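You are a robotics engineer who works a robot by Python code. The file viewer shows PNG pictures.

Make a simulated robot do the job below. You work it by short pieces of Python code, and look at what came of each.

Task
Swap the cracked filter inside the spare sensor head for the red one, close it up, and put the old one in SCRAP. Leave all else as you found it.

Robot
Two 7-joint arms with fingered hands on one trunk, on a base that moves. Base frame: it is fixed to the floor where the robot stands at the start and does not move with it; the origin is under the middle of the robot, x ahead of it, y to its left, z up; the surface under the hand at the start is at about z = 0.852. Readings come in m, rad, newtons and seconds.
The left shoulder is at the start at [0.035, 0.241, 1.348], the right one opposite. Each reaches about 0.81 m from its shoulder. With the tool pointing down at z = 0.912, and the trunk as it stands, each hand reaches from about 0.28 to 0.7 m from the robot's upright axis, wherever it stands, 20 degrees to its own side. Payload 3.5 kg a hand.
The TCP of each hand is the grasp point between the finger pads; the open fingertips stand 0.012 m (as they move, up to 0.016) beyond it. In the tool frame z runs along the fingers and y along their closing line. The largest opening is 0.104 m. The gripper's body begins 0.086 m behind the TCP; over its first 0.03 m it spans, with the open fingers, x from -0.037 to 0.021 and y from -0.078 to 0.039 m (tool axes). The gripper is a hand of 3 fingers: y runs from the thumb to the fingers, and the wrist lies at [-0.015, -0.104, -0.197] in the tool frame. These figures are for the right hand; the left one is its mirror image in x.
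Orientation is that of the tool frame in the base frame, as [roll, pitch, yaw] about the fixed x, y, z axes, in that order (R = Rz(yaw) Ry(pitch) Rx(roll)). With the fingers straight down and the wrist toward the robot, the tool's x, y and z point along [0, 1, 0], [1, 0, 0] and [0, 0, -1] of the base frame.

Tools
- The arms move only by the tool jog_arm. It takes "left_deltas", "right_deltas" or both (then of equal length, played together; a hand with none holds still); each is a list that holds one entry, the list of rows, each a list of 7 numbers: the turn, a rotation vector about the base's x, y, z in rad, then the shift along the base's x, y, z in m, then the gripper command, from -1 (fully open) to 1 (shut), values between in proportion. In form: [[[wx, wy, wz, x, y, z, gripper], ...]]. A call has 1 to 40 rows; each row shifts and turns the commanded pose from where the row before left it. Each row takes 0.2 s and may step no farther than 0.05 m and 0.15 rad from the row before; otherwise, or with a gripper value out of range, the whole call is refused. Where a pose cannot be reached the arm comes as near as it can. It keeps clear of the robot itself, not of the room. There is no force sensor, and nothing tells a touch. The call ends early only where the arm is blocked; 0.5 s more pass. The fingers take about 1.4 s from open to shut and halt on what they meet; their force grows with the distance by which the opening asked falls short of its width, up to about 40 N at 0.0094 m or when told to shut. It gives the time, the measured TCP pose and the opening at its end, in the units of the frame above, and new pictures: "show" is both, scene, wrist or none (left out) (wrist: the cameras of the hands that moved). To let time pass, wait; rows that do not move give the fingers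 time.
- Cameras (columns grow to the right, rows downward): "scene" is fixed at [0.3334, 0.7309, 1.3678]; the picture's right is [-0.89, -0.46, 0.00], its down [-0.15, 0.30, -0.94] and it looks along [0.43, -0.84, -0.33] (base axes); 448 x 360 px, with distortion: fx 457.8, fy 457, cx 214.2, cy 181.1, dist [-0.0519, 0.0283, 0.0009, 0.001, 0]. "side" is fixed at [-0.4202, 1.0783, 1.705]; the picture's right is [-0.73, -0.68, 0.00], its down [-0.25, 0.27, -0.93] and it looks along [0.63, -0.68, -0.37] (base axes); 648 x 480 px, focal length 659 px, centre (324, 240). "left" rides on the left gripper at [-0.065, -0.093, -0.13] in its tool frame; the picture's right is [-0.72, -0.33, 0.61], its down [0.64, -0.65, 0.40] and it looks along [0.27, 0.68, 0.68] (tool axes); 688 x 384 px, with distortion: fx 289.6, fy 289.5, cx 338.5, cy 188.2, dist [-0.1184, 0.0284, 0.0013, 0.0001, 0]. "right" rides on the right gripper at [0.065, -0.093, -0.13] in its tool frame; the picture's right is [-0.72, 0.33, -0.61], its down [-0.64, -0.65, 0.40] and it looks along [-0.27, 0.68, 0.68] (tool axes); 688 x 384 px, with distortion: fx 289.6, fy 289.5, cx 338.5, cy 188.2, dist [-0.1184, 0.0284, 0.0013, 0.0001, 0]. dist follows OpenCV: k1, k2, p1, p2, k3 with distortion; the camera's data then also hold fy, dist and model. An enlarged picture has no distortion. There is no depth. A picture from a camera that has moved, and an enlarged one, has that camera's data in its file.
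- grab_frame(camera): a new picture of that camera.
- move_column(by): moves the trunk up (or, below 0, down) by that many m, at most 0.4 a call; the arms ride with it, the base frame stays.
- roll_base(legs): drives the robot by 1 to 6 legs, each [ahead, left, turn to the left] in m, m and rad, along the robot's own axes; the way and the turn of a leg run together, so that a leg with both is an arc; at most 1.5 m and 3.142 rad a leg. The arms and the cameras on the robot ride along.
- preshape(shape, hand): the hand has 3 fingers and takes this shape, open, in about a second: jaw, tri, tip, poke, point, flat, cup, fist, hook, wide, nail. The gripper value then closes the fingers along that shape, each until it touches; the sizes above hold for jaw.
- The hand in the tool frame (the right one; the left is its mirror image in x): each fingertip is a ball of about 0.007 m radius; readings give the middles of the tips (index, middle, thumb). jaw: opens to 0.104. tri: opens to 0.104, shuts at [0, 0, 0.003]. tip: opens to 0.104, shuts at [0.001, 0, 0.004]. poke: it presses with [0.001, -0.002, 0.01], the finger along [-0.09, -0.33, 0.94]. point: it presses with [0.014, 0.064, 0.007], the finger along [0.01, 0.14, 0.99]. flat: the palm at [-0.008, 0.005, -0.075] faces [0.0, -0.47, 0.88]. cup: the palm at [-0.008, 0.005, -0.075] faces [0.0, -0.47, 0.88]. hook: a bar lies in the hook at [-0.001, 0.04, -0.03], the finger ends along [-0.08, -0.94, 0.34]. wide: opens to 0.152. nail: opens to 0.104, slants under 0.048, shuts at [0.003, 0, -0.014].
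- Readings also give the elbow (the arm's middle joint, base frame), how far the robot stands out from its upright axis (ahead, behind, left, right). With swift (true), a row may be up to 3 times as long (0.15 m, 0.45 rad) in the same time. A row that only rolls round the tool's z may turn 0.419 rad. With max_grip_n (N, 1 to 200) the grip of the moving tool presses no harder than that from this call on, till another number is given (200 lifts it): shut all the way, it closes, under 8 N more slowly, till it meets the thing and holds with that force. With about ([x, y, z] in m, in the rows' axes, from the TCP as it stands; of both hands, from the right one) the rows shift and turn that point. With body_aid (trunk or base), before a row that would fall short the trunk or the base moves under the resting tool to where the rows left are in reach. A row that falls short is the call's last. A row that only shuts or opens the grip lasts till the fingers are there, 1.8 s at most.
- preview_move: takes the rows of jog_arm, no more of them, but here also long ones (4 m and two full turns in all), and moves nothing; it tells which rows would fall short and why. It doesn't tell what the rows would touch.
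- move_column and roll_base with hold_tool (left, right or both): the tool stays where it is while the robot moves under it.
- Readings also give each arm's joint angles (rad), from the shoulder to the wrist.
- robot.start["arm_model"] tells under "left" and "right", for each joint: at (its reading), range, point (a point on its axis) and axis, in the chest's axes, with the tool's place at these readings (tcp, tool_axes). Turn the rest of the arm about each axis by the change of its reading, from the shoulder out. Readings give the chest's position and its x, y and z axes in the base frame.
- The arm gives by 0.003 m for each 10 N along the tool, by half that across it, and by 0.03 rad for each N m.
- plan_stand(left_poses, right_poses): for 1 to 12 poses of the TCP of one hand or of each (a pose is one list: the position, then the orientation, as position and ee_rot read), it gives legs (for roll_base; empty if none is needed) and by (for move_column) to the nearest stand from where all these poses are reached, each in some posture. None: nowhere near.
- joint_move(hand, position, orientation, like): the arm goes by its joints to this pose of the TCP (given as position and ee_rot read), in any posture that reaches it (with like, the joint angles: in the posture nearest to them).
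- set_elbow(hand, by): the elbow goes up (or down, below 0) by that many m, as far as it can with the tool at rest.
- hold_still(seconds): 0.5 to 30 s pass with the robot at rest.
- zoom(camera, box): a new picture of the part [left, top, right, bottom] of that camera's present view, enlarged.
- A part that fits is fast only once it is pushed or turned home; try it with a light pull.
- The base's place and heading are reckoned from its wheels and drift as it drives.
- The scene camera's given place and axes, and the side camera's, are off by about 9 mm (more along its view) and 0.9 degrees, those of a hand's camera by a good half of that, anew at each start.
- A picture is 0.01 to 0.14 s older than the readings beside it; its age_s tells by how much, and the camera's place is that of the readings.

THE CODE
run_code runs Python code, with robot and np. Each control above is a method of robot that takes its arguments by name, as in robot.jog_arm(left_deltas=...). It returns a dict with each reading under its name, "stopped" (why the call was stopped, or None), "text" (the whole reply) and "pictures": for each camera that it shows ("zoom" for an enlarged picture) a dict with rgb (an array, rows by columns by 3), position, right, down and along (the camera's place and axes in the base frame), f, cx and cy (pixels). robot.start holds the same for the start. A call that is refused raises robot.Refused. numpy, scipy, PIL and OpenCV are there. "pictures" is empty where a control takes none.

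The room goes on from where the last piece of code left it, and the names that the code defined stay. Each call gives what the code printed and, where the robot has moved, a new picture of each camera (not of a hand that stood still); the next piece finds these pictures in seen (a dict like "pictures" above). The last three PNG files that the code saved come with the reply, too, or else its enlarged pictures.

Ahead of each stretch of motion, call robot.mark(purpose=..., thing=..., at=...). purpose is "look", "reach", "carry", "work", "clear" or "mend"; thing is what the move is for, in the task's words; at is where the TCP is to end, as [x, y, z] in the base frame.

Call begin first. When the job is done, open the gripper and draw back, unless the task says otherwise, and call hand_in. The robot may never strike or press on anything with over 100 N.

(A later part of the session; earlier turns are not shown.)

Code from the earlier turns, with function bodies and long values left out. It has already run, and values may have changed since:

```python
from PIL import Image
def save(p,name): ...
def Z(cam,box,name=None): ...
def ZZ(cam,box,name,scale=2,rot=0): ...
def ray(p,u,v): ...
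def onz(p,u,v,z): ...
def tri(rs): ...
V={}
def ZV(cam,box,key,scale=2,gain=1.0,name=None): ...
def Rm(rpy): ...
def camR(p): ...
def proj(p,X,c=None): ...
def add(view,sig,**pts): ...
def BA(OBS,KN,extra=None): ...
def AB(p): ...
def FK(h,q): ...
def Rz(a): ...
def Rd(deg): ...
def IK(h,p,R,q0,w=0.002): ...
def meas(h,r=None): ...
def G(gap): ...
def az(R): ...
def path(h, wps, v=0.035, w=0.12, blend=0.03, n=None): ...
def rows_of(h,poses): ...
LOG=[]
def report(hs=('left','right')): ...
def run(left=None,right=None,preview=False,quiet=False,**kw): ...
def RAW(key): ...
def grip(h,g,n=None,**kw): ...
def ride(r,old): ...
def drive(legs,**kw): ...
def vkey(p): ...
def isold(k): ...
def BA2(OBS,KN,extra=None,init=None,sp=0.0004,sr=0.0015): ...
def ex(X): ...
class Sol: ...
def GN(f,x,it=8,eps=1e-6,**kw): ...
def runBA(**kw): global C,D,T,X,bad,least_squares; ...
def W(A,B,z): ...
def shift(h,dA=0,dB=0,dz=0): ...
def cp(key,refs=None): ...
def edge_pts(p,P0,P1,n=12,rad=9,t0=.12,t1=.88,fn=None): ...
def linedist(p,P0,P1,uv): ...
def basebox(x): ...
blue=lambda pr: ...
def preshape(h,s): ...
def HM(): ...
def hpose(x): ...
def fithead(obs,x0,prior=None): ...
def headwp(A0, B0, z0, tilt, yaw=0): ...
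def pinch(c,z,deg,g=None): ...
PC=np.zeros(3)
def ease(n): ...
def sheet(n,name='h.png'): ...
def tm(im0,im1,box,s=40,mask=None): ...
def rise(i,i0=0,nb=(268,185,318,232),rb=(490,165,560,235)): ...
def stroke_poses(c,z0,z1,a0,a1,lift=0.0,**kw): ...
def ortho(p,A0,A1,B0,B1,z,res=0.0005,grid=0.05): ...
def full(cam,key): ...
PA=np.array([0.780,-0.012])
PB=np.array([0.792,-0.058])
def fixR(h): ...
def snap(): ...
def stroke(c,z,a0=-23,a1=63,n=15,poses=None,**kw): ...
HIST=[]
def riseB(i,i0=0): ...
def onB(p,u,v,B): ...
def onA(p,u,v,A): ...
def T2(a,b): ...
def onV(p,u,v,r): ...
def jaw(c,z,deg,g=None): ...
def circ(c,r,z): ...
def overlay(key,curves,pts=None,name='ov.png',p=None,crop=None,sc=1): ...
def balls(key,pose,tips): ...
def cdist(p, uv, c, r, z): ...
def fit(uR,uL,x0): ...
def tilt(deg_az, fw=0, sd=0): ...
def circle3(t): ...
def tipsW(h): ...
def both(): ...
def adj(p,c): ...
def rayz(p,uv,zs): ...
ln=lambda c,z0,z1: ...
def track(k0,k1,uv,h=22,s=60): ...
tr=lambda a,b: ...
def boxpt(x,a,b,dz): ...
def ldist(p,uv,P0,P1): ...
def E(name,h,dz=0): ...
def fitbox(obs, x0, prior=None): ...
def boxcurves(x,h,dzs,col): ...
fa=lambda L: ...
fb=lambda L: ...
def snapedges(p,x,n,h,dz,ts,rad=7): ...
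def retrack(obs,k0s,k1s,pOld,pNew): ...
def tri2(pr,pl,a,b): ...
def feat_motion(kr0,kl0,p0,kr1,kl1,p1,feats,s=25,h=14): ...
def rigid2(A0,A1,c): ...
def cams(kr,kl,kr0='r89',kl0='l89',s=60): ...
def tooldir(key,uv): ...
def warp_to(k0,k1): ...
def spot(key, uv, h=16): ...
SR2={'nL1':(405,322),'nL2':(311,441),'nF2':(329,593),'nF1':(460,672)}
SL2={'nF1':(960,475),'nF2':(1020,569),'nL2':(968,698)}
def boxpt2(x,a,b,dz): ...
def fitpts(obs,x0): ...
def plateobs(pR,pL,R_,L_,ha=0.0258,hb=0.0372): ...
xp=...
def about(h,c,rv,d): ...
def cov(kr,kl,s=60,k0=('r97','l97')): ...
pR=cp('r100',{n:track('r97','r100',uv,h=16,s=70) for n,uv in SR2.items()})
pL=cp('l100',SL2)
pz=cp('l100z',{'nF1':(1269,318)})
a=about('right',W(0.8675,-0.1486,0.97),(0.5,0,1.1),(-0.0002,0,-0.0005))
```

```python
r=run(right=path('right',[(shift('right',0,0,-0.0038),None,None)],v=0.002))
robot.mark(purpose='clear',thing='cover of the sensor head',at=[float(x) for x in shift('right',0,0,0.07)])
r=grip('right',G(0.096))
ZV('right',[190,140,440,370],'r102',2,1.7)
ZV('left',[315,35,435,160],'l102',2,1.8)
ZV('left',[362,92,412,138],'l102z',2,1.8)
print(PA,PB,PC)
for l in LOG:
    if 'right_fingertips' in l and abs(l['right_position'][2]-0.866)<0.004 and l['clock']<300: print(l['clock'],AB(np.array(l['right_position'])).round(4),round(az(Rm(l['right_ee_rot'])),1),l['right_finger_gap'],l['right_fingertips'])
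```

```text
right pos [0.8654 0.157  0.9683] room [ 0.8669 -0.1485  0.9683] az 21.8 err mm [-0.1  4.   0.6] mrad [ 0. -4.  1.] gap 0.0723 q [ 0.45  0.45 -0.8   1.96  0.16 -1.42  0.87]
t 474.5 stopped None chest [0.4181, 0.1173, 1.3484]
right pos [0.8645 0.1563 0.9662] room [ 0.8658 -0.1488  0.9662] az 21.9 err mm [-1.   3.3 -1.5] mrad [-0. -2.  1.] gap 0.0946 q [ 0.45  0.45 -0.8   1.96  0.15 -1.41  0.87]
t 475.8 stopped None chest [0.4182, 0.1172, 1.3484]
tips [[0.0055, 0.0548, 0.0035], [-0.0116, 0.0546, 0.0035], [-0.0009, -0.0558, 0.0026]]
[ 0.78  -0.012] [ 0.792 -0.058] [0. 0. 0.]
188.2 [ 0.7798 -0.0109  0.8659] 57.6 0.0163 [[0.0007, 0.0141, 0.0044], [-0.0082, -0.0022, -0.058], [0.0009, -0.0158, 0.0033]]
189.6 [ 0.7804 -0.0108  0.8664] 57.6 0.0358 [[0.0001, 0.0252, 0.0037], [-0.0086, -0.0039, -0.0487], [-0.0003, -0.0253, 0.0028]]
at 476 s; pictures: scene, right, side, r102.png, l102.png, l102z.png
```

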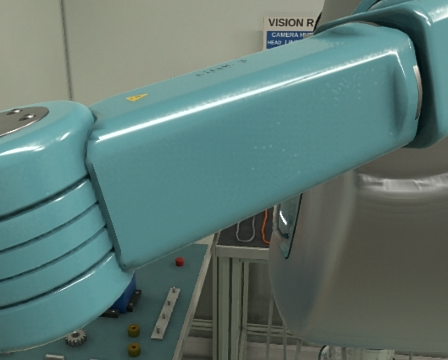

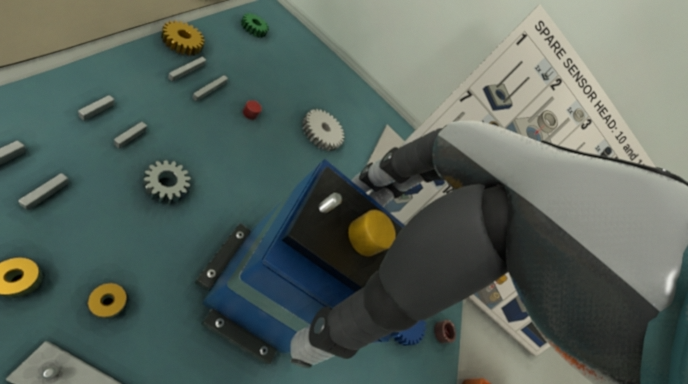

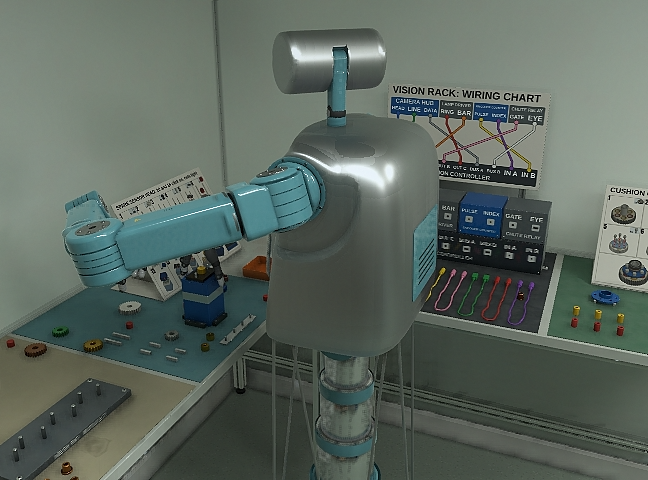

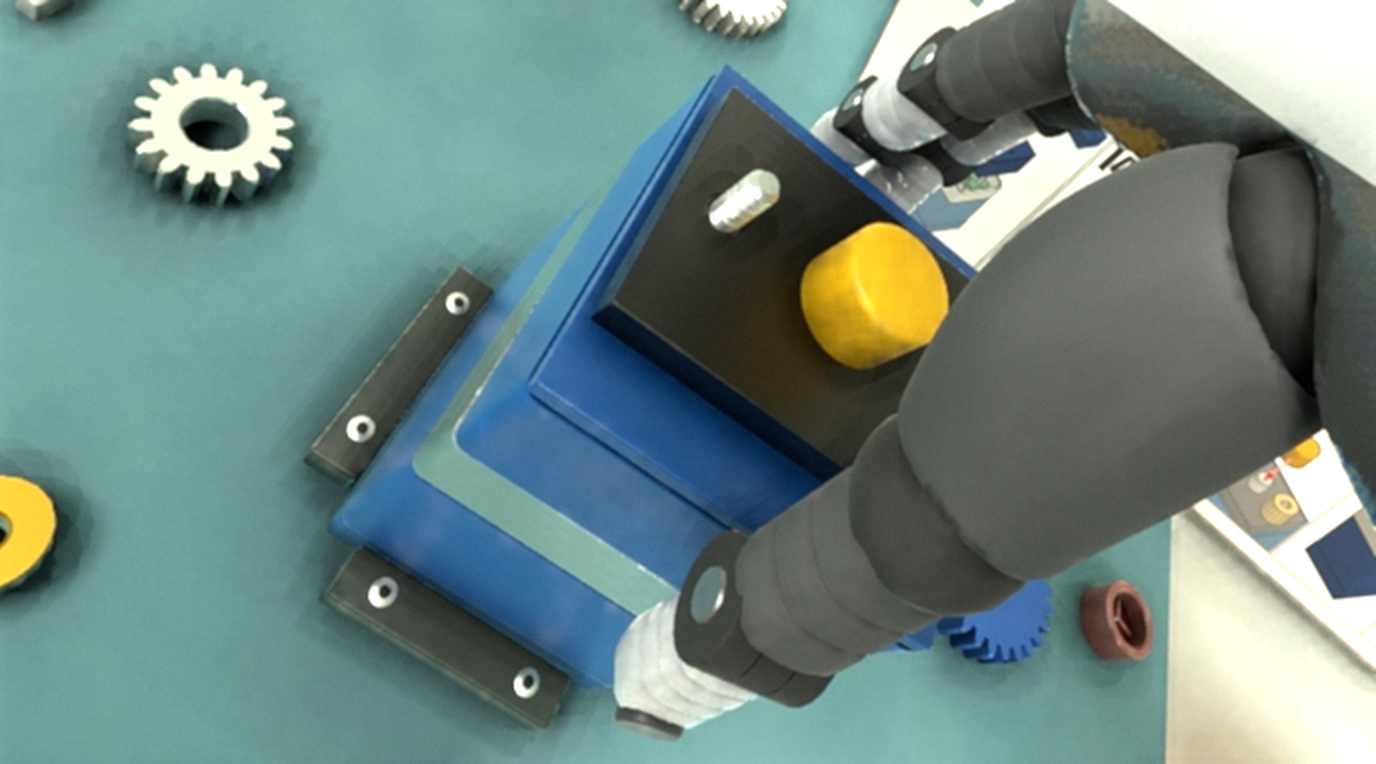

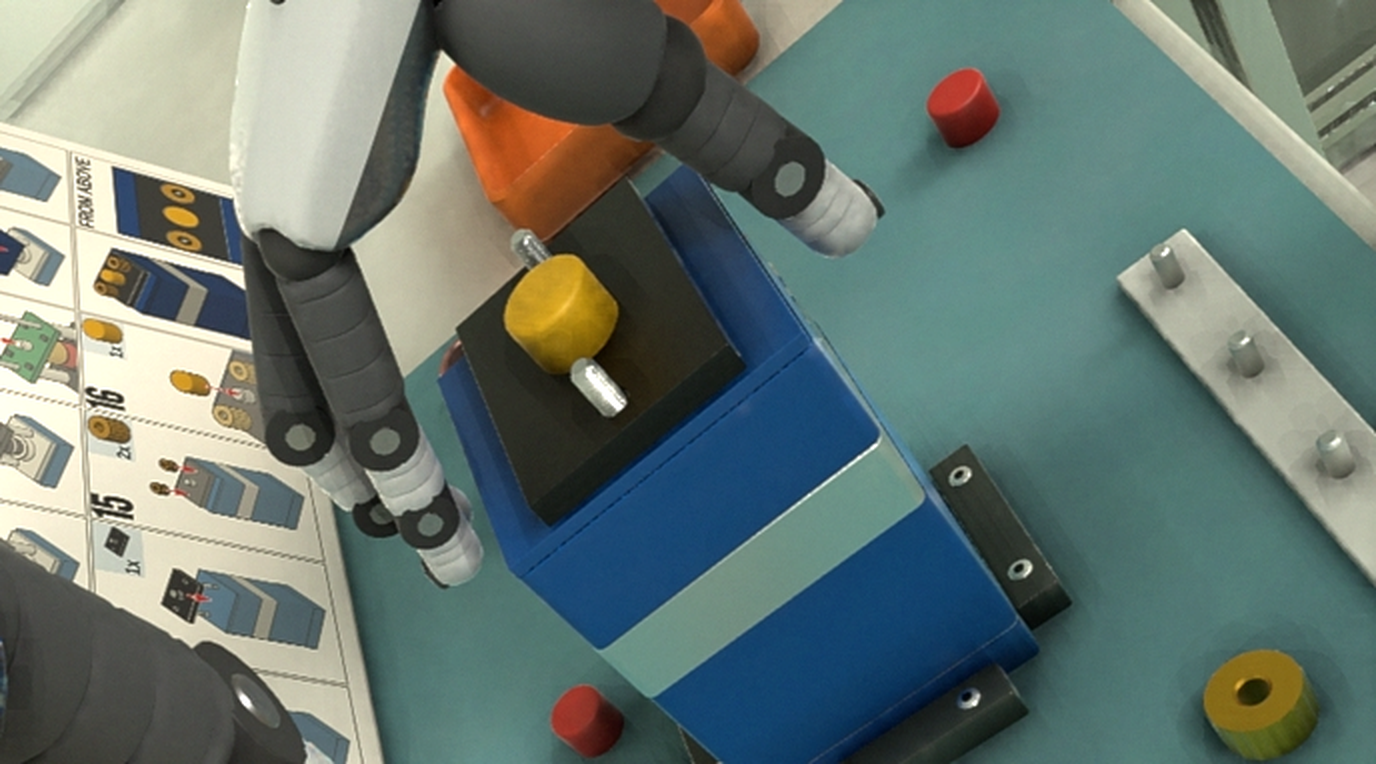

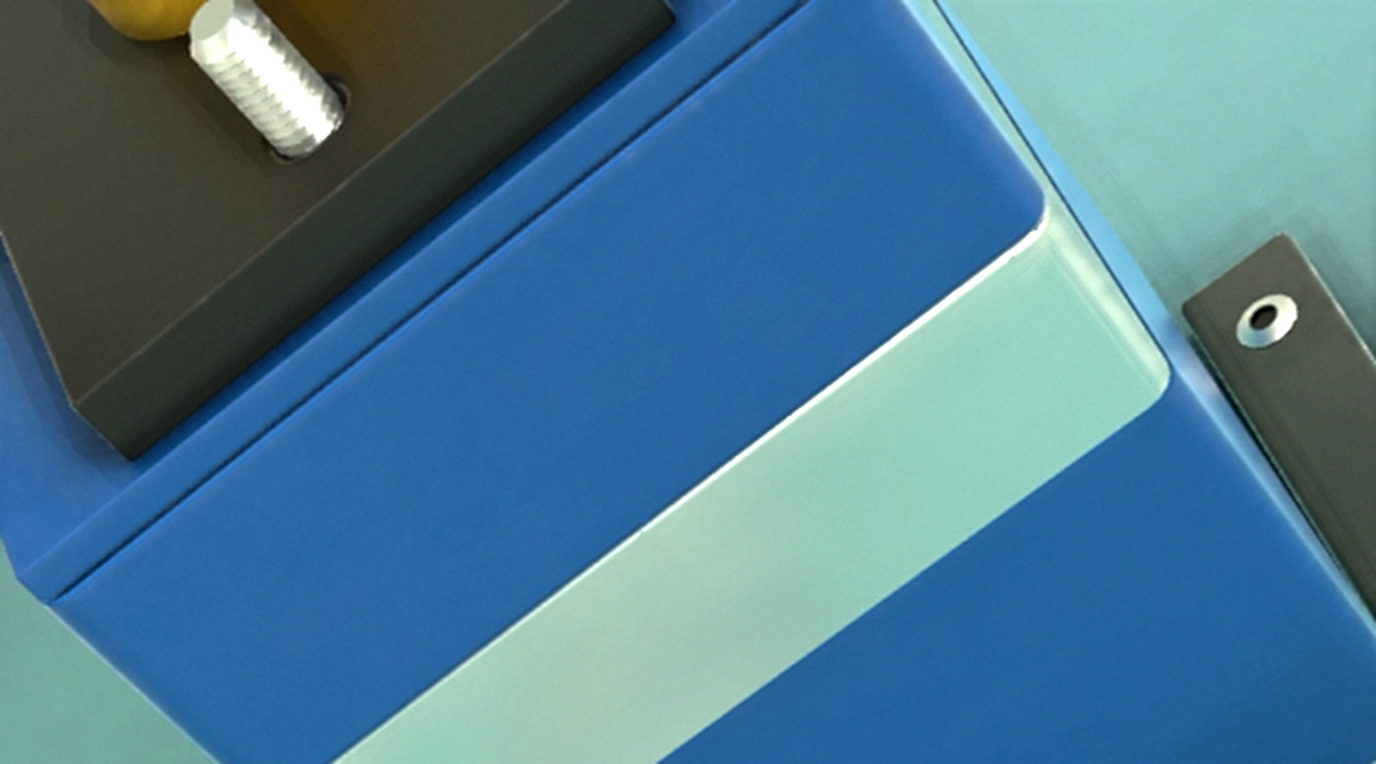

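```python
pR=cp('r102',{n:track('r97','r102',uv,h=16,s=70) for n,uv in SR2.items()}); pL=cp('l102',SL2)
x=fitpts(plateobs(pR,pL,{'FL':(612,300),'BL':(734,87)},{'FL':(731,346),'BL':(533,509),'BR':(456,328),'FR':(630,180)}),xp)
RA=tri2(pR,pL,(767,184),(582,369)); print('rod A',RA.round(4),'rod B',AB(onz(pL,521,238,RA[2])).round(4))
for l in LOG:
    if 'right_fingertips' in l and 70<l['clock']<325:
        print(l['clock'],AB(np.array(l['right_position'])).round(4),round(az(Rm(l['right_ee_rot'])),1),l['right_finger_gap'],l['right_fingertips'][0],l['right_fingertips'][2])
```

```text
r102 refit [-0.0004  0.0006 -0.0004  0.0003  0.0002  0.0001] 0.6
l102 refit [ 0.     -0.0003 -0.0001 -0.0001 -0.      0.    ] 0.2
[ 0.8676 -0.1484  0.9855] yaw 1.77 rx 0.45 ry -0.24 [-1.  1. -0. -0. -1.  1. -3. -0.  1.  1. -1. -1.]
rod A [ 0.8668 -0.1208  0.9975] rod B [ 0.8679 -0.1755  0.9975]
70.4 [ 0.8678 -0.1212  0.9975] -22.8 0.0338 [-0.0003, 0.0252, 0.0043] [-0.0004, -0.0259, 0.0031]
71.9 [ 0.8678 -0.1211  0.9973] -22.8 0.0148 [-0.0006, 0.0127, 0.004] [-0.0004, -0.0159, 0.0029]
75.6 [ 0.8676 -0.1197  0.9989] 62.9 0.0145 [0.0007, 0.0135, 0.0031] [-0.0004, -0.0159, 0.0029]
81.5 [ 0.8659 -0.1189  1.0013] 62.9 0.0146 [0.0007, 0.0135, 0.0031] [0.0023, -0.0164, 0.0027]
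87.9 [ 0.865  -0.1191  1.0003] 63.1 0.0164 [0.0007, 0.0135, 0.0031] [0.0004, -0.0158, 0.0034]
94.0 [ 0.8649 -0.1191  1.0003] 62.9 0.0147 [0.0004, 0.015, 0.004] [0.0012, -0.0159, 0.0033]
100.0 [ 0.865  -0.1188  1.    ] 62.9 0.0141 [-0.0003, 0.0135, 0.0043] [0.0012, -0.0159, 0.0033]
106.2 [ 0.8661 -0.1194  1.001 ] 62.9 0.0148 [-0.0003, 0.0135, 0.0043] [0.0012, -0.0159, 0.0033]
112.2 [ 0.8666 -0.1196  1.0014] 62.6 0.0172 [-0.0003, 0.0135, 0.0043] [0.0013, -0.0161, 0.0012]
118.4 [ 0.8662 -0.1195  1.0016] 62.8 0.0164 [-0.0003, 0.0135, 0.0043] [0.0012, -0.0155, 0.0033]
124.4 [ 0.8675 -0.1192  1.0017] 63.0 0.0157 [-0.0003, 0.0135, 0.0043] [0.0012, -0.0155, 0.0033]
130.5 [ 0.8674 -0.1194  1.0015] 62.7 0.0167 [-0.0003, 0.0135, 0.0043] [0.0012, -0.0155, 0.0033]
136.6 [ 0.8648 -0.1197  1.0018] 62.8 0.0163 [0.0003, 0.014, 0.0029] [0.0009, -0.0151, 0.0027]
142.6 [ 0.8663 -0.1203  1.0015] 62.5 0.015 [0.0002, 0.0156, 0.0034] [-0.0004, -0.0154, 0.0028]
148.5 [ 0.8673 -0.1196  1.0024] 62.6 0.0163 [0.0004, 0.0143, 0.0046] [0.0008, -0.0164, 0.003]
154.0 [ 0.8673 -0.1189  1.0031] 62.6 0.0144 [0.0016, 0.0125, 0.0054] [0.0008, -0.0164, 0.003]
159.9 [ 0.8672 -0.1192  1.0028] 62.6 0.0166 [0.0, 0.0133, 0.004] [0.0008, -0.0164, 0.003]
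165.9 [ 0.8672 -0.1194  1.0041] 62.5 0.0181 [0.0, 0.0133, 0.004] [0.0, -0.0157, 0.0017]
171.6 [ 0.8661 -0.118   1.0035] 62.6 0.0156 [0.0, 0.0133, 0.004] [0.0016, -0.0144, 0.0033]
177.5 [ 0.8675 -0.1204  1.0027] 62.4 0.0152 [0.0019, 0.014, 0.0047] [0.0013, -0.0158, 0.002]
183.4 [ 0.8676 -0.1188  1.0043] 62.5 0.0171 [0.0007, 0.0141, 0.0044] [0.0009, -0.0158, 0.0033]
184.4 [ 0.8659 -0.1193  1.0066] 62.3 0.0171 [0.0007, 0.0141, 0.0044] [0.0009, -0.0158, 0.0033]
187.2 [ 0.7789 -0.0115  0.8714] 57.6 0.0163 [0.0007, 0.0141, 0.0044] [0.0009, -0.0158, 0.0033]
188.2 [ 0.7798 -0.0109  0.8659] 57.6 0.0163 [0.0007, 0.0141, 0.0044] [0.0009, -0.0158, 0.0033]
189.6 [ 0.7804 -0.0108  0.8664] 57.6 0.0358 [0.0001, 0.0252, 0.0037] [-0.0003, -0.0253, 0.0028]
193.3 [ 0.8658 -0.1754  1.0112] -23.9 0.0358 [0.0001, 0.0252, 0.0037] [-0.0003, -0.0253, 0.0028]
194.3 [ 0.8652 -0.1742  0.9993] -22.9 0.0348 [0.0001, 0.0252, 0.0037] [-0.0003, -0.0253, 0.0028]
197.5 [ 0.8665 -0.1741  0.9994] 63.3 0.0175 [0.0009, 0.0143, 0.0036] [0.001, -0.0167, 0.0028]
203.2 [ 0.8664 -0.1729  0.9993] 63.4 0.0139 [0.0002, 0.0133, 0.004] [0.001, -0.0167, 0.0028]
209.2 [ 0.8656 -0.1742  0.9995] 63.0 0.014 [0.0003, 0.0139, 0.0035] [0.0009, -0.0168, 0.003]
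215.2 [ 0.8673 -0.1732  1.0007] 62.8 0.0134 [0.0003, 0.0138, 0.0041] [0.0004, -0.0169, 0.0032]
221.2 [ 0.8669 -0.1733  1.0005] 62.9 0.0164 [0.0012, 0.0138, 0.0043] [0.0009, -0.0159, 0.0024]
227.2 [ 0.8659 -0.174   1.0006] 63.2 0.0147 [0.002, 0.0136, 0.0038] [0.0008, -0.0147, 0.0024]
233.2 [ 0.8662 -0.1735  1.0005] 63.0 0.0154 [0.0013, 0.0142, 0.0045] [0.0008, -0.0165, 0.0032]
239.1 [ 0.866  -0.1738  1.001 ] 62.8 0.014 [0.0017, 0.0145, 0.0039] [-0.001, -0.0161, 0.0031]
245.2 [ 0.8663 -0.1739  1.0008] 63.2 0.0128 [0.002, 0.0133, 0.0056] [0.0016, -0.0165, 0.0038]
251.2 [ 0.866  -0.1752  1.0016] 62.9 0.0173 [0.0014, 0.0145, 0.0034] [0.0014, -0.0148, 0.0023]
257.1 [ 0.8659 -0.1754  1.0017] 62.8 0.0172 [0.0004, 0.0156, 0.0039] [0.0014, -0.0148, 0.0023]
263.0 [ 0.8674 -0.1742  1.0021] 62.7 0.0164 [0.0004, 0.0156, 0.0039] [-0.0004, -0.0152, 0.0032]
268.9 [ 0.8673 -0.1732  1.0021] 63.0 0.015 [0.0004, 0.0156, 0.0039] [0.0008, -0.0165, 0.0032]
274.6 [ 0.8672 -0.1737  1.0024] 62.6 0.0144 [0.0004, 0.0156, 0.0039] [0.0008, -0.0165, 0.0032]
280.3 [ 0.8674 -0.173   1.0023] 62.5 0.0136 [-0.0004, 0.0137, 0.004] [0.0014, -0.0165, 0.0028]
286.5 [ 0.8674 -0.1736  1.0024] 62.9 0.0138 [0.0016, 0.0141, 0.0038] [0.0009, -0.0155, 0.0025]
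292.6 [ 0.8668 -0.1728  1.0033] 62.6 0.0131 [0.0006, 0.0134, 0.005] [0.0005, -0.017, 0.0029]
298.5 [ 0.8665 -0.1733  1.0027] 62.6 0.017 [-0.0005, 0.0155, 0.0047] [0.0015, -0.0143, 0.0028]
299.5 [ 0.8673 -0.1736  1.0082] 62.4 0.017 [-0.0005, 0.0155, 0.0047] [0.0016, -0.0141, 0.0035]
302.7 [ 0.794  -0.057   0.8746] 57.7 0.0168 [-0.0005, 0.0155, 0.0047] [0.0001, -0.0141, 0.0025]
303.8 [ 0.7925 -0.0578  0.8646] 57.7 0.0168 [-0.0005, 0.0155, 0.0047] [0.0001, -0.0141, 0.0025]
305.3 [ 0.7916 -0.057   0.8657] 57.7 0.0387 [0.0002, 0.0272, 0.0044] [0.0004, -0.0269, 0.003]
308.0 [ 0.8674 -0.1468  1.0309] 20.1 0.0927 [0.0005, 0.0586, 0.0031] [0.0018, -0.0588, 0.0028]
310.8 [ 0.8675 -0.1462  0.9677] 20.7 0.0924 [0.0053, 0.0527, 0.0044] [0.0001, -0.0533, 0.0029]
312.1 [ 0.8672 -0.1462  0.968 ] 20.7 0.0743 [0.0062, 0.0434, 0.0044] [-0.0002, -0.0444, 0.003]
313.4 [ 0.8682 -0.1461  0.9798] 20.7 0.0739 [0.0062, 0.0434, 0.0044] [-0.0002, -0.0444, 0.003]
315.3 [ 0.8683 -0.1458  1.0371] 20.7 0.0739 [0.0062, 0.0434, 0.0044] [-0.0002, -0.0444, 0.003]
318.8 [ 0.8281 -0.3491  0.8802] 20.7 0.0733 [0.0062, 0.0434, 0.0044] [-0.0002, -0.0444, 0.003]
320.0 [ 0.8282 -0.3481  0.8784] 20.6 0.0733 [0.0062, 0.0434, 0.0044] [-0.0002, -0.0444, 0.003]
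321.2 [ 0.8282 -0.3484  0.8785] 20.7 0.0928 [0.006, 0.0536, 0.004] [-0.0003, -0.0546, 0.0032]
324.2 [ 0.8679 -0.1474  0.9941] 20.6 0.093 [0.0062, 0.0526, 0.0042] [-0.0003, -0.0546, 0.0032]
at 476 s; pictures: none, as the robot has not moved
```

```python
print(len(HIST)); print([k for k in V if k[0]=='r'])
def cat(ims,name,cols=2,w=688):
    ims=[Image.fromarray(np.asarray(i)).resize((w,int(w*i.shape[0]/i.shape[1])),Image.LANCZOS) for i in ims]; h=max(i.height for i in ims)
    S=Image.new('RGB',(w*cols,h*((len(ims)+cols-1)//cols)))
    for j,i in enumerate(ims): S.paste(i,(w*(j%cols),h*(j//cols)))
    S.save(name)
cat([V[k]['rgb'] for k in ('r21','l21','r22','r25','l25','r26') if k in V],'a.png')
cat([HIST[0][0]['rgb'],HIST[0][1]['rgb'],HIST[17][0]['rgb'],HIST[17][1]['rgb'],HIST[-1][0]['rgb'],HIST[-1][1]['rgb']],'b.png')
```

```text
19
['r1', 'r2', 'r3', 'r4', 'r5', 'r6', 'r7', 'r8', 'r10', 'r11', 'r12', 'r13', 'r12b', 'r14', 'r15', 'r16', 'r17', 'r18', 'r21', 'r22', 'r23', 'r24', 'r25', 'r26', 'r27', 'r28', 'r29', 'r30', 'r31', 'r32', 'r33', 'r34', 'r35', 'r36', 'r37', 'r38', 'r39', 'r40', 'r41', 'r42', 'r43', 'r44', 'r45', 'r46', 'r47', 'r48', 'r49', 'r50', 'r51', 'r52', 'r53', 'r54', 'r55', 'r56', 'r57', 'r58', 'r59', 'r60', 'r61', 'r62', 'rf63', 'r63', 'r67', 'r68', 'r69', 'r70', 'r71', 'r72', 'r73', 'r74', 'r75', 'r76', 'r77', 'r78', 'r79', 'r80', 'r81', 'r82', 'r83', 'r84', 'r85', 'r86', 'r87', 'r88', 'r89', 'r90', 'r91', 'r92', 'r93', 'r94', 'r95', 'r96', 'r29w', 'r97', 'r96w', 'r98', 'r99', 'r100', 'r101', 'r102']
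at 476 s; pictures: a.png, b.png
```

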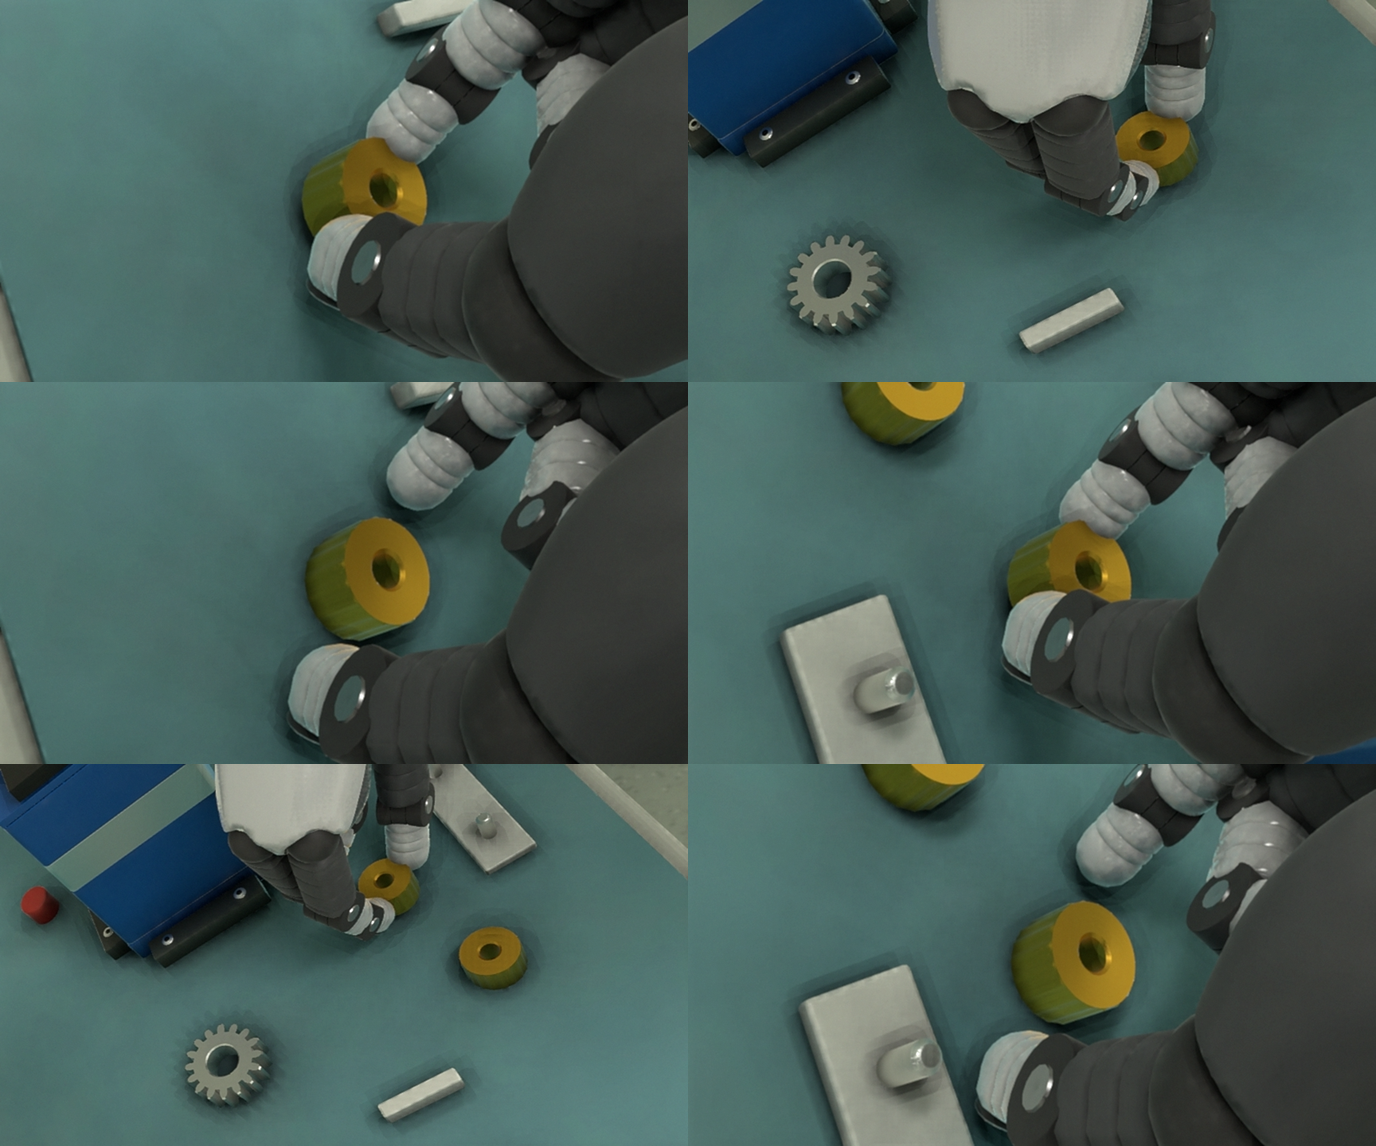

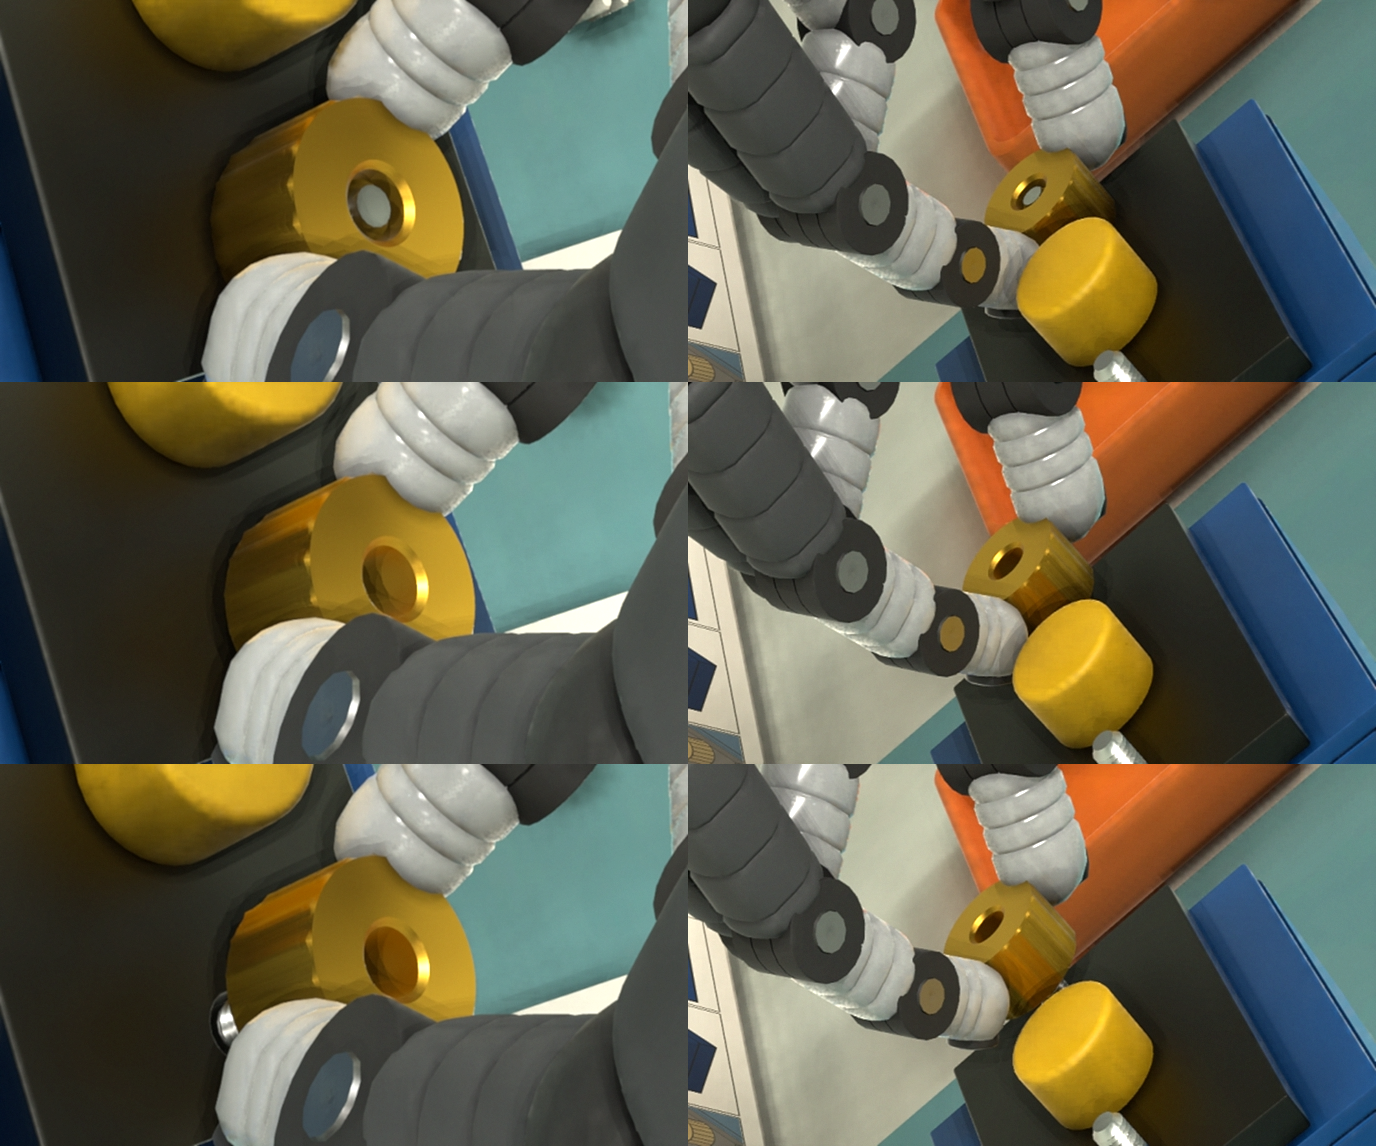

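```python
p=cp('r26'); print(V['r26']['f'])
robot.mark(purpose='reach',thing='nut of the sensor head',at=[float(x) for x in W(0.793,-0.059,0.866)])
ps=path('right',[(shift('right',0,0,0.03),None,None),(shift('right',0,0,0.062),Rd(22),None),(W(0.805,-0.075,1.02),Rd(46),-1.0)],v=[0.015,0.022,0.028])
print(np.array([AB(p[0]) for p in ps]).round(3))
r=run(right=ps)
preshape('right','tip')
BR=np.array([-0.001,0.003,-0.001])
ph=W(0.793,-0.059,0.885)-BR
r=run(right=path('right',[(ph+[0,0,0.06],Rd(58),G(0.05)),(ph,None,G(0.036))],v=[0.02,0.018]))
ZV('right',[280,205,400,305],'r103',2,1.5)
ZV('left',[420,120,560,230],'l103',2,1.6)
```

```text
1792.2
[[ 0.866 -0.152  0.972]
 [ 0.866 -0.152  0.985]
 [ 0.866 -0.152  1.001]
 [ 0.865 -0.151  1.019]
 [ 0.856 -0.14   1.027]
 [ 0.841 -0.12   1.026]
 [ 0.824 -0.1    1.023]
 [ 0.81  -0.082  1.021]
 [ 0.805 -0.075  1.02 ]]
right pos [0.7821 0.2082 1.0188] room [ 0.8061 -0.0718  1.0188] az 45.9 err mm [-0.   3.4 -1.2] mrad [-2.  2. -2.] gap 0.1031 q [ 0.56  0.38 -0.93  2.14  0.3  -1.56  0.66]
t 478.0 stopped None chest [0.4182, 0.1161, 1.348]
[[0.0019, 0.058, 0.0018], [-0.0093, -0.003, -0.042], [-0.0002, -0.0589, 0.0021]] 0.0983
right pos [0.7661 0.2162 0.8853] room [ 0.7938 -0.0589  0.8853] az 57.7 err mm [-0.3  3.4 -0.7] mrad [ 4. -1. -6.] gap 0.0359 q [ 0.43  0.42 -1.06  1.82  0.26 -1.04  0.48]
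t 481.2 stopped None chest [0.4182, 0.1158, 1.3481]
at 481 s; pictures: scene, right, side, r103.png, l103.png
```

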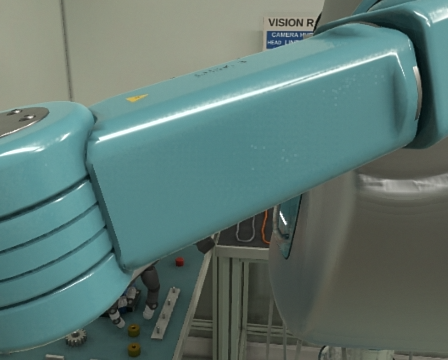

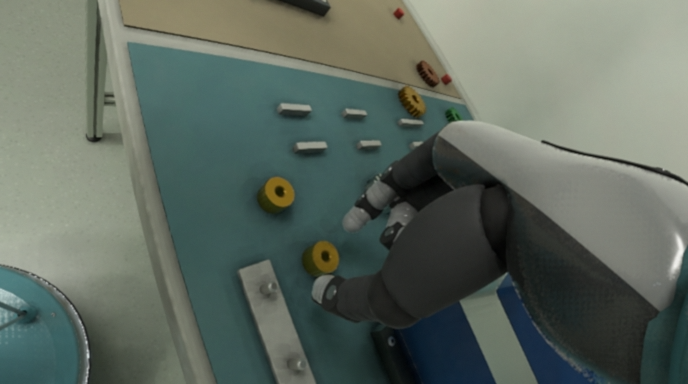

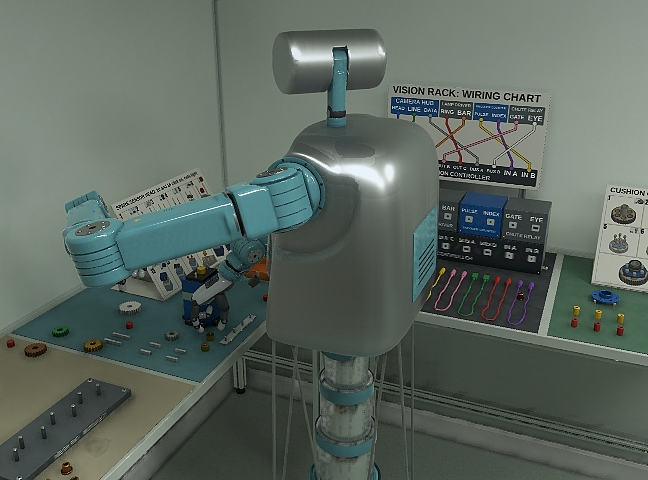

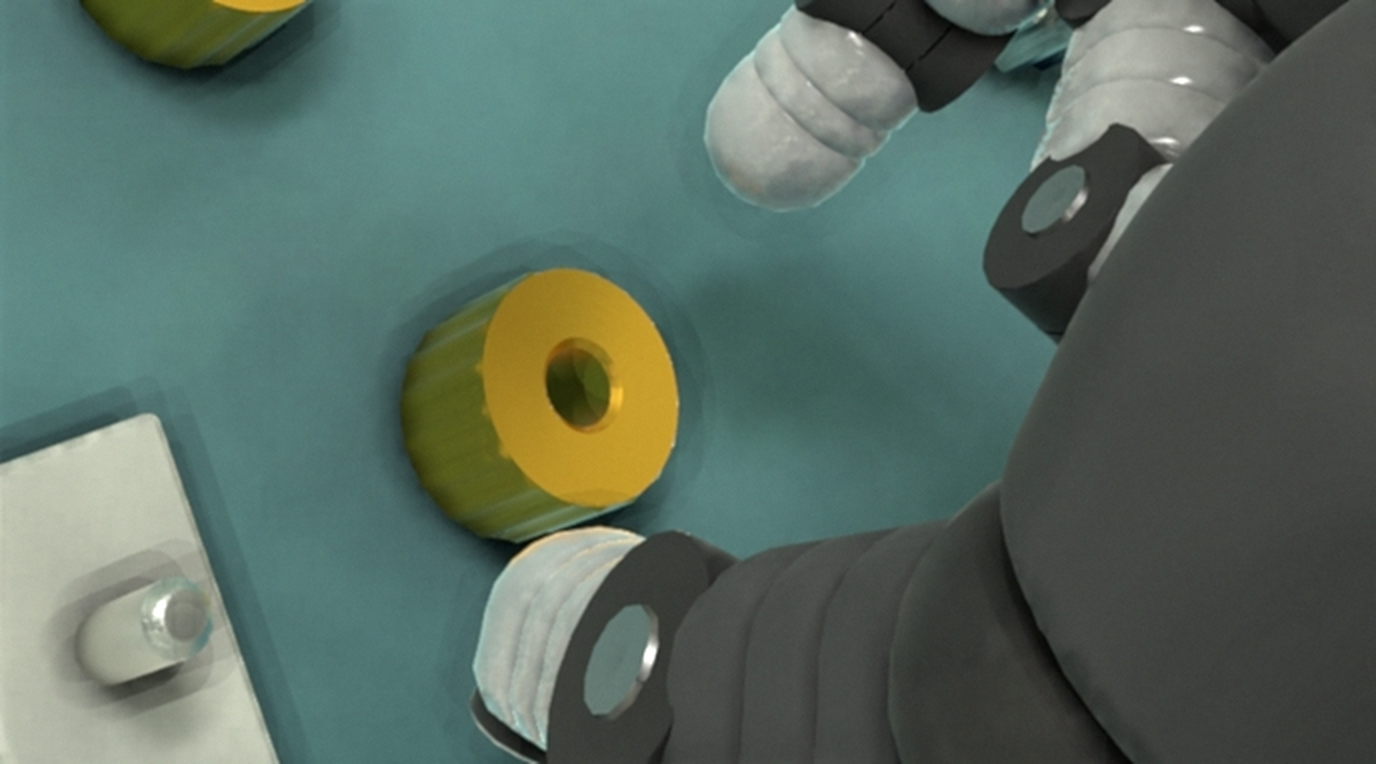

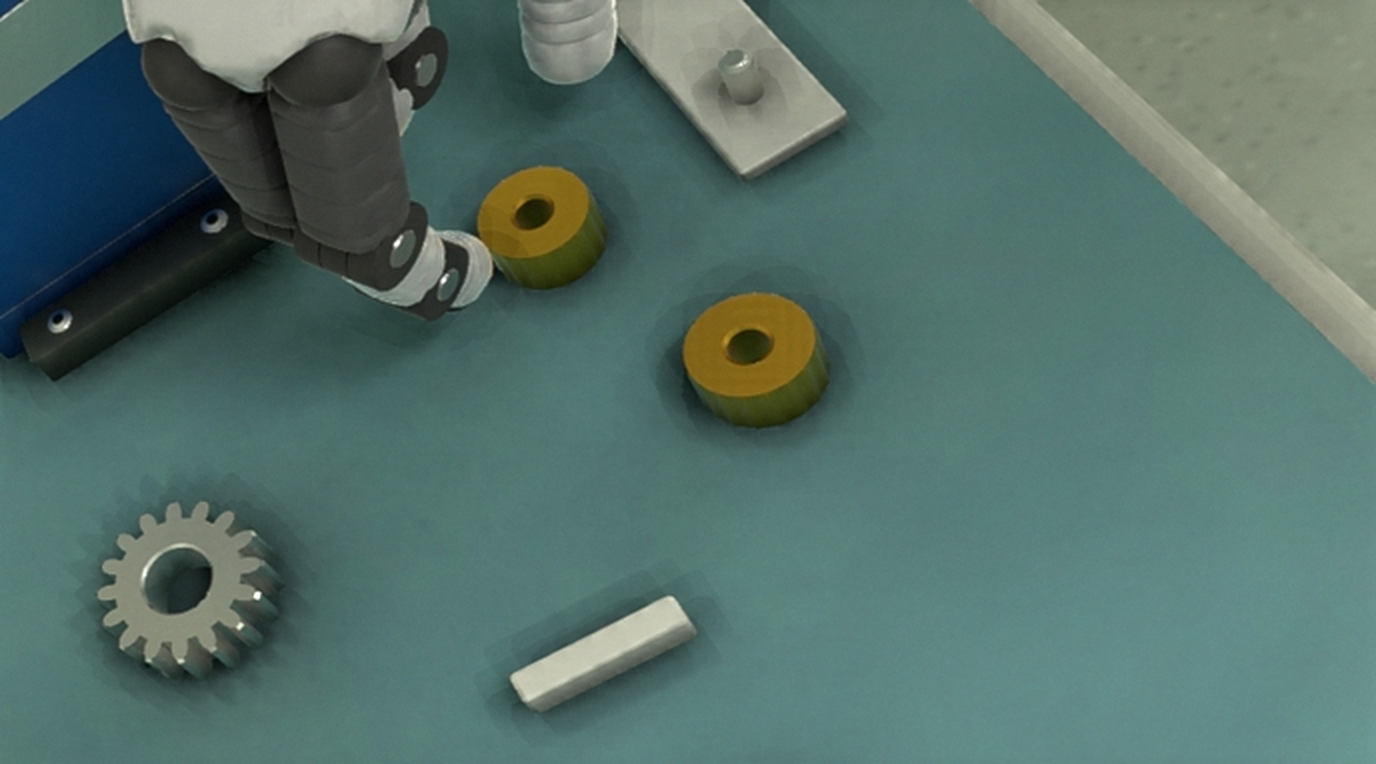

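```python
pR=cp('r103'); pL=cp('l103',{'nL1':(59,321),'nL2':(214,221)})
print('nut B',T2((584,385),(533,212)),'nut A (left only)',AB(onz(pL,748,346,0.866)))
top=[(483,365),(492,312),(520,280),(565,268),(615,285),(660,335),(679,400),(668,460),(635,497),(595,506),(545,490),(500,440)]
bot=[(401,410),(410,360),(415,465),(455,520),(505,541)]
s=GN(lambda x:np.r_[cdist(pR,top,x[:2],x[2],0.866),cdist(pR,bot,x[:2],x[2],0.853)],[0.793,-0.059,0.01]); print(s.x.round(4),s.fun.round(0))
def logat(t): return min(LOG,key=lambda l:abs(l['clock']-t))
def intool(key,t,uv,ztool):
    p=cp(key); P,R=meas('right',logat(t)); o,d=ray(p,*uv); o=R.T@(o-P); d=R.T@d; return (o+d*(ztool-o[2])/d[2]).round(4)
print(intool('r21',187.2,(2*385,2*189),0.0),intool('r22',189.6,(2*388,2*(569-382)),0.0004),intool('r25',302.7,(2*(1089-688),2*(572-382)),-0.0005),intool('r26',305.3,(2*(1095-688),2*(954-764)),-0.0003))
```

```text
l103 refit [ 0.0004 -0.0004 -0.0001 -0.0001 -0.0001  0.    ] 0.3
nut B (array([ 0.7946, -0.0593,  0.8667]), np.float64(0.07)) nut A (left only) [ 0.7794 -0.0118  0.866 ]
[ 0.7953 -0.0593  0.0101] [-0.  3.  2. -1. -1. -1.  0.  0.  0. -1.  0.  1. -1. -1. -3. -1.  2.]
[ 0.0004 -0.0005  0.    ] [-0.0004 -0.0009  0.0004] [-0.002  -0.0007 -0.0005] [-0.0036  0.0019 -0.0003]
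at 481 s; pictures: none, as the robot has not moved
```

```python
pg=shift('right',0.7956-0.7938,-0.0592+0.0589,0.865-0.8853)
ps=path('right',[(pg+[0,0,0.008],None,G(0.032)),(pg,None,G(0.028))],v=0.008)
r=run(right=ps+[(pg,ps[-1][1],1.0)],max_grip_n=8)
print(r['right_fingertips'])
robot.mark(purpose='carry',thing='nut of the sensor head',at=[float(x) for x in W(0.8679,-0.1755,1.003)])
ZV('right',[280,205,400,305],'r104',2,1.5)
r=run(right=path('right',[(shift('right',0,0,0.025),None,None)],v=0.01))
print(r['right_fingertips'])
ZV('right',[280,205,400,305],'r105',2,1.5)
```

```text
right pos [0.7676 0.215  0.8637] room [ 0.7948 -0.0605  0.8637] az 57.7 err mm [-0.5  1.9 -2. ] mrad [ 4. -1. -6.] gap 0.018 q [ 0.41  0.41 -1.07  1.75  0.24 -0.98  0.47]
t 483.8 stopped None chest [0.4182, 0.1159, 1.3481]
[[0.0017, 0.0142, 0.0044], [-0.0087, -0.0043, -0.0523], [0.0004, -0.0148, 0.0028]]
right pos [0.7673 0.2163 0.8902] room [ 0.795  -0.0592  0.8902] az 57.7 err mm [-0.8  3.2 -0.5] mrad [ 5. -2. -6.] gap 0.0178 q [ 0.43  0.42 -1.06  1.83  0.26 -1.06  0.47]
t 485.1 stopped None chest [0.4182, 0.1159, 1.3481]
[[0.0017, 0.0142, 0.0044], [-0.009, -0.0027, -0.0592], [0.0004, -0.0148, 0.0028]]
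at 485 s; pictures: scene, right, side, r104.png, r105.png
```

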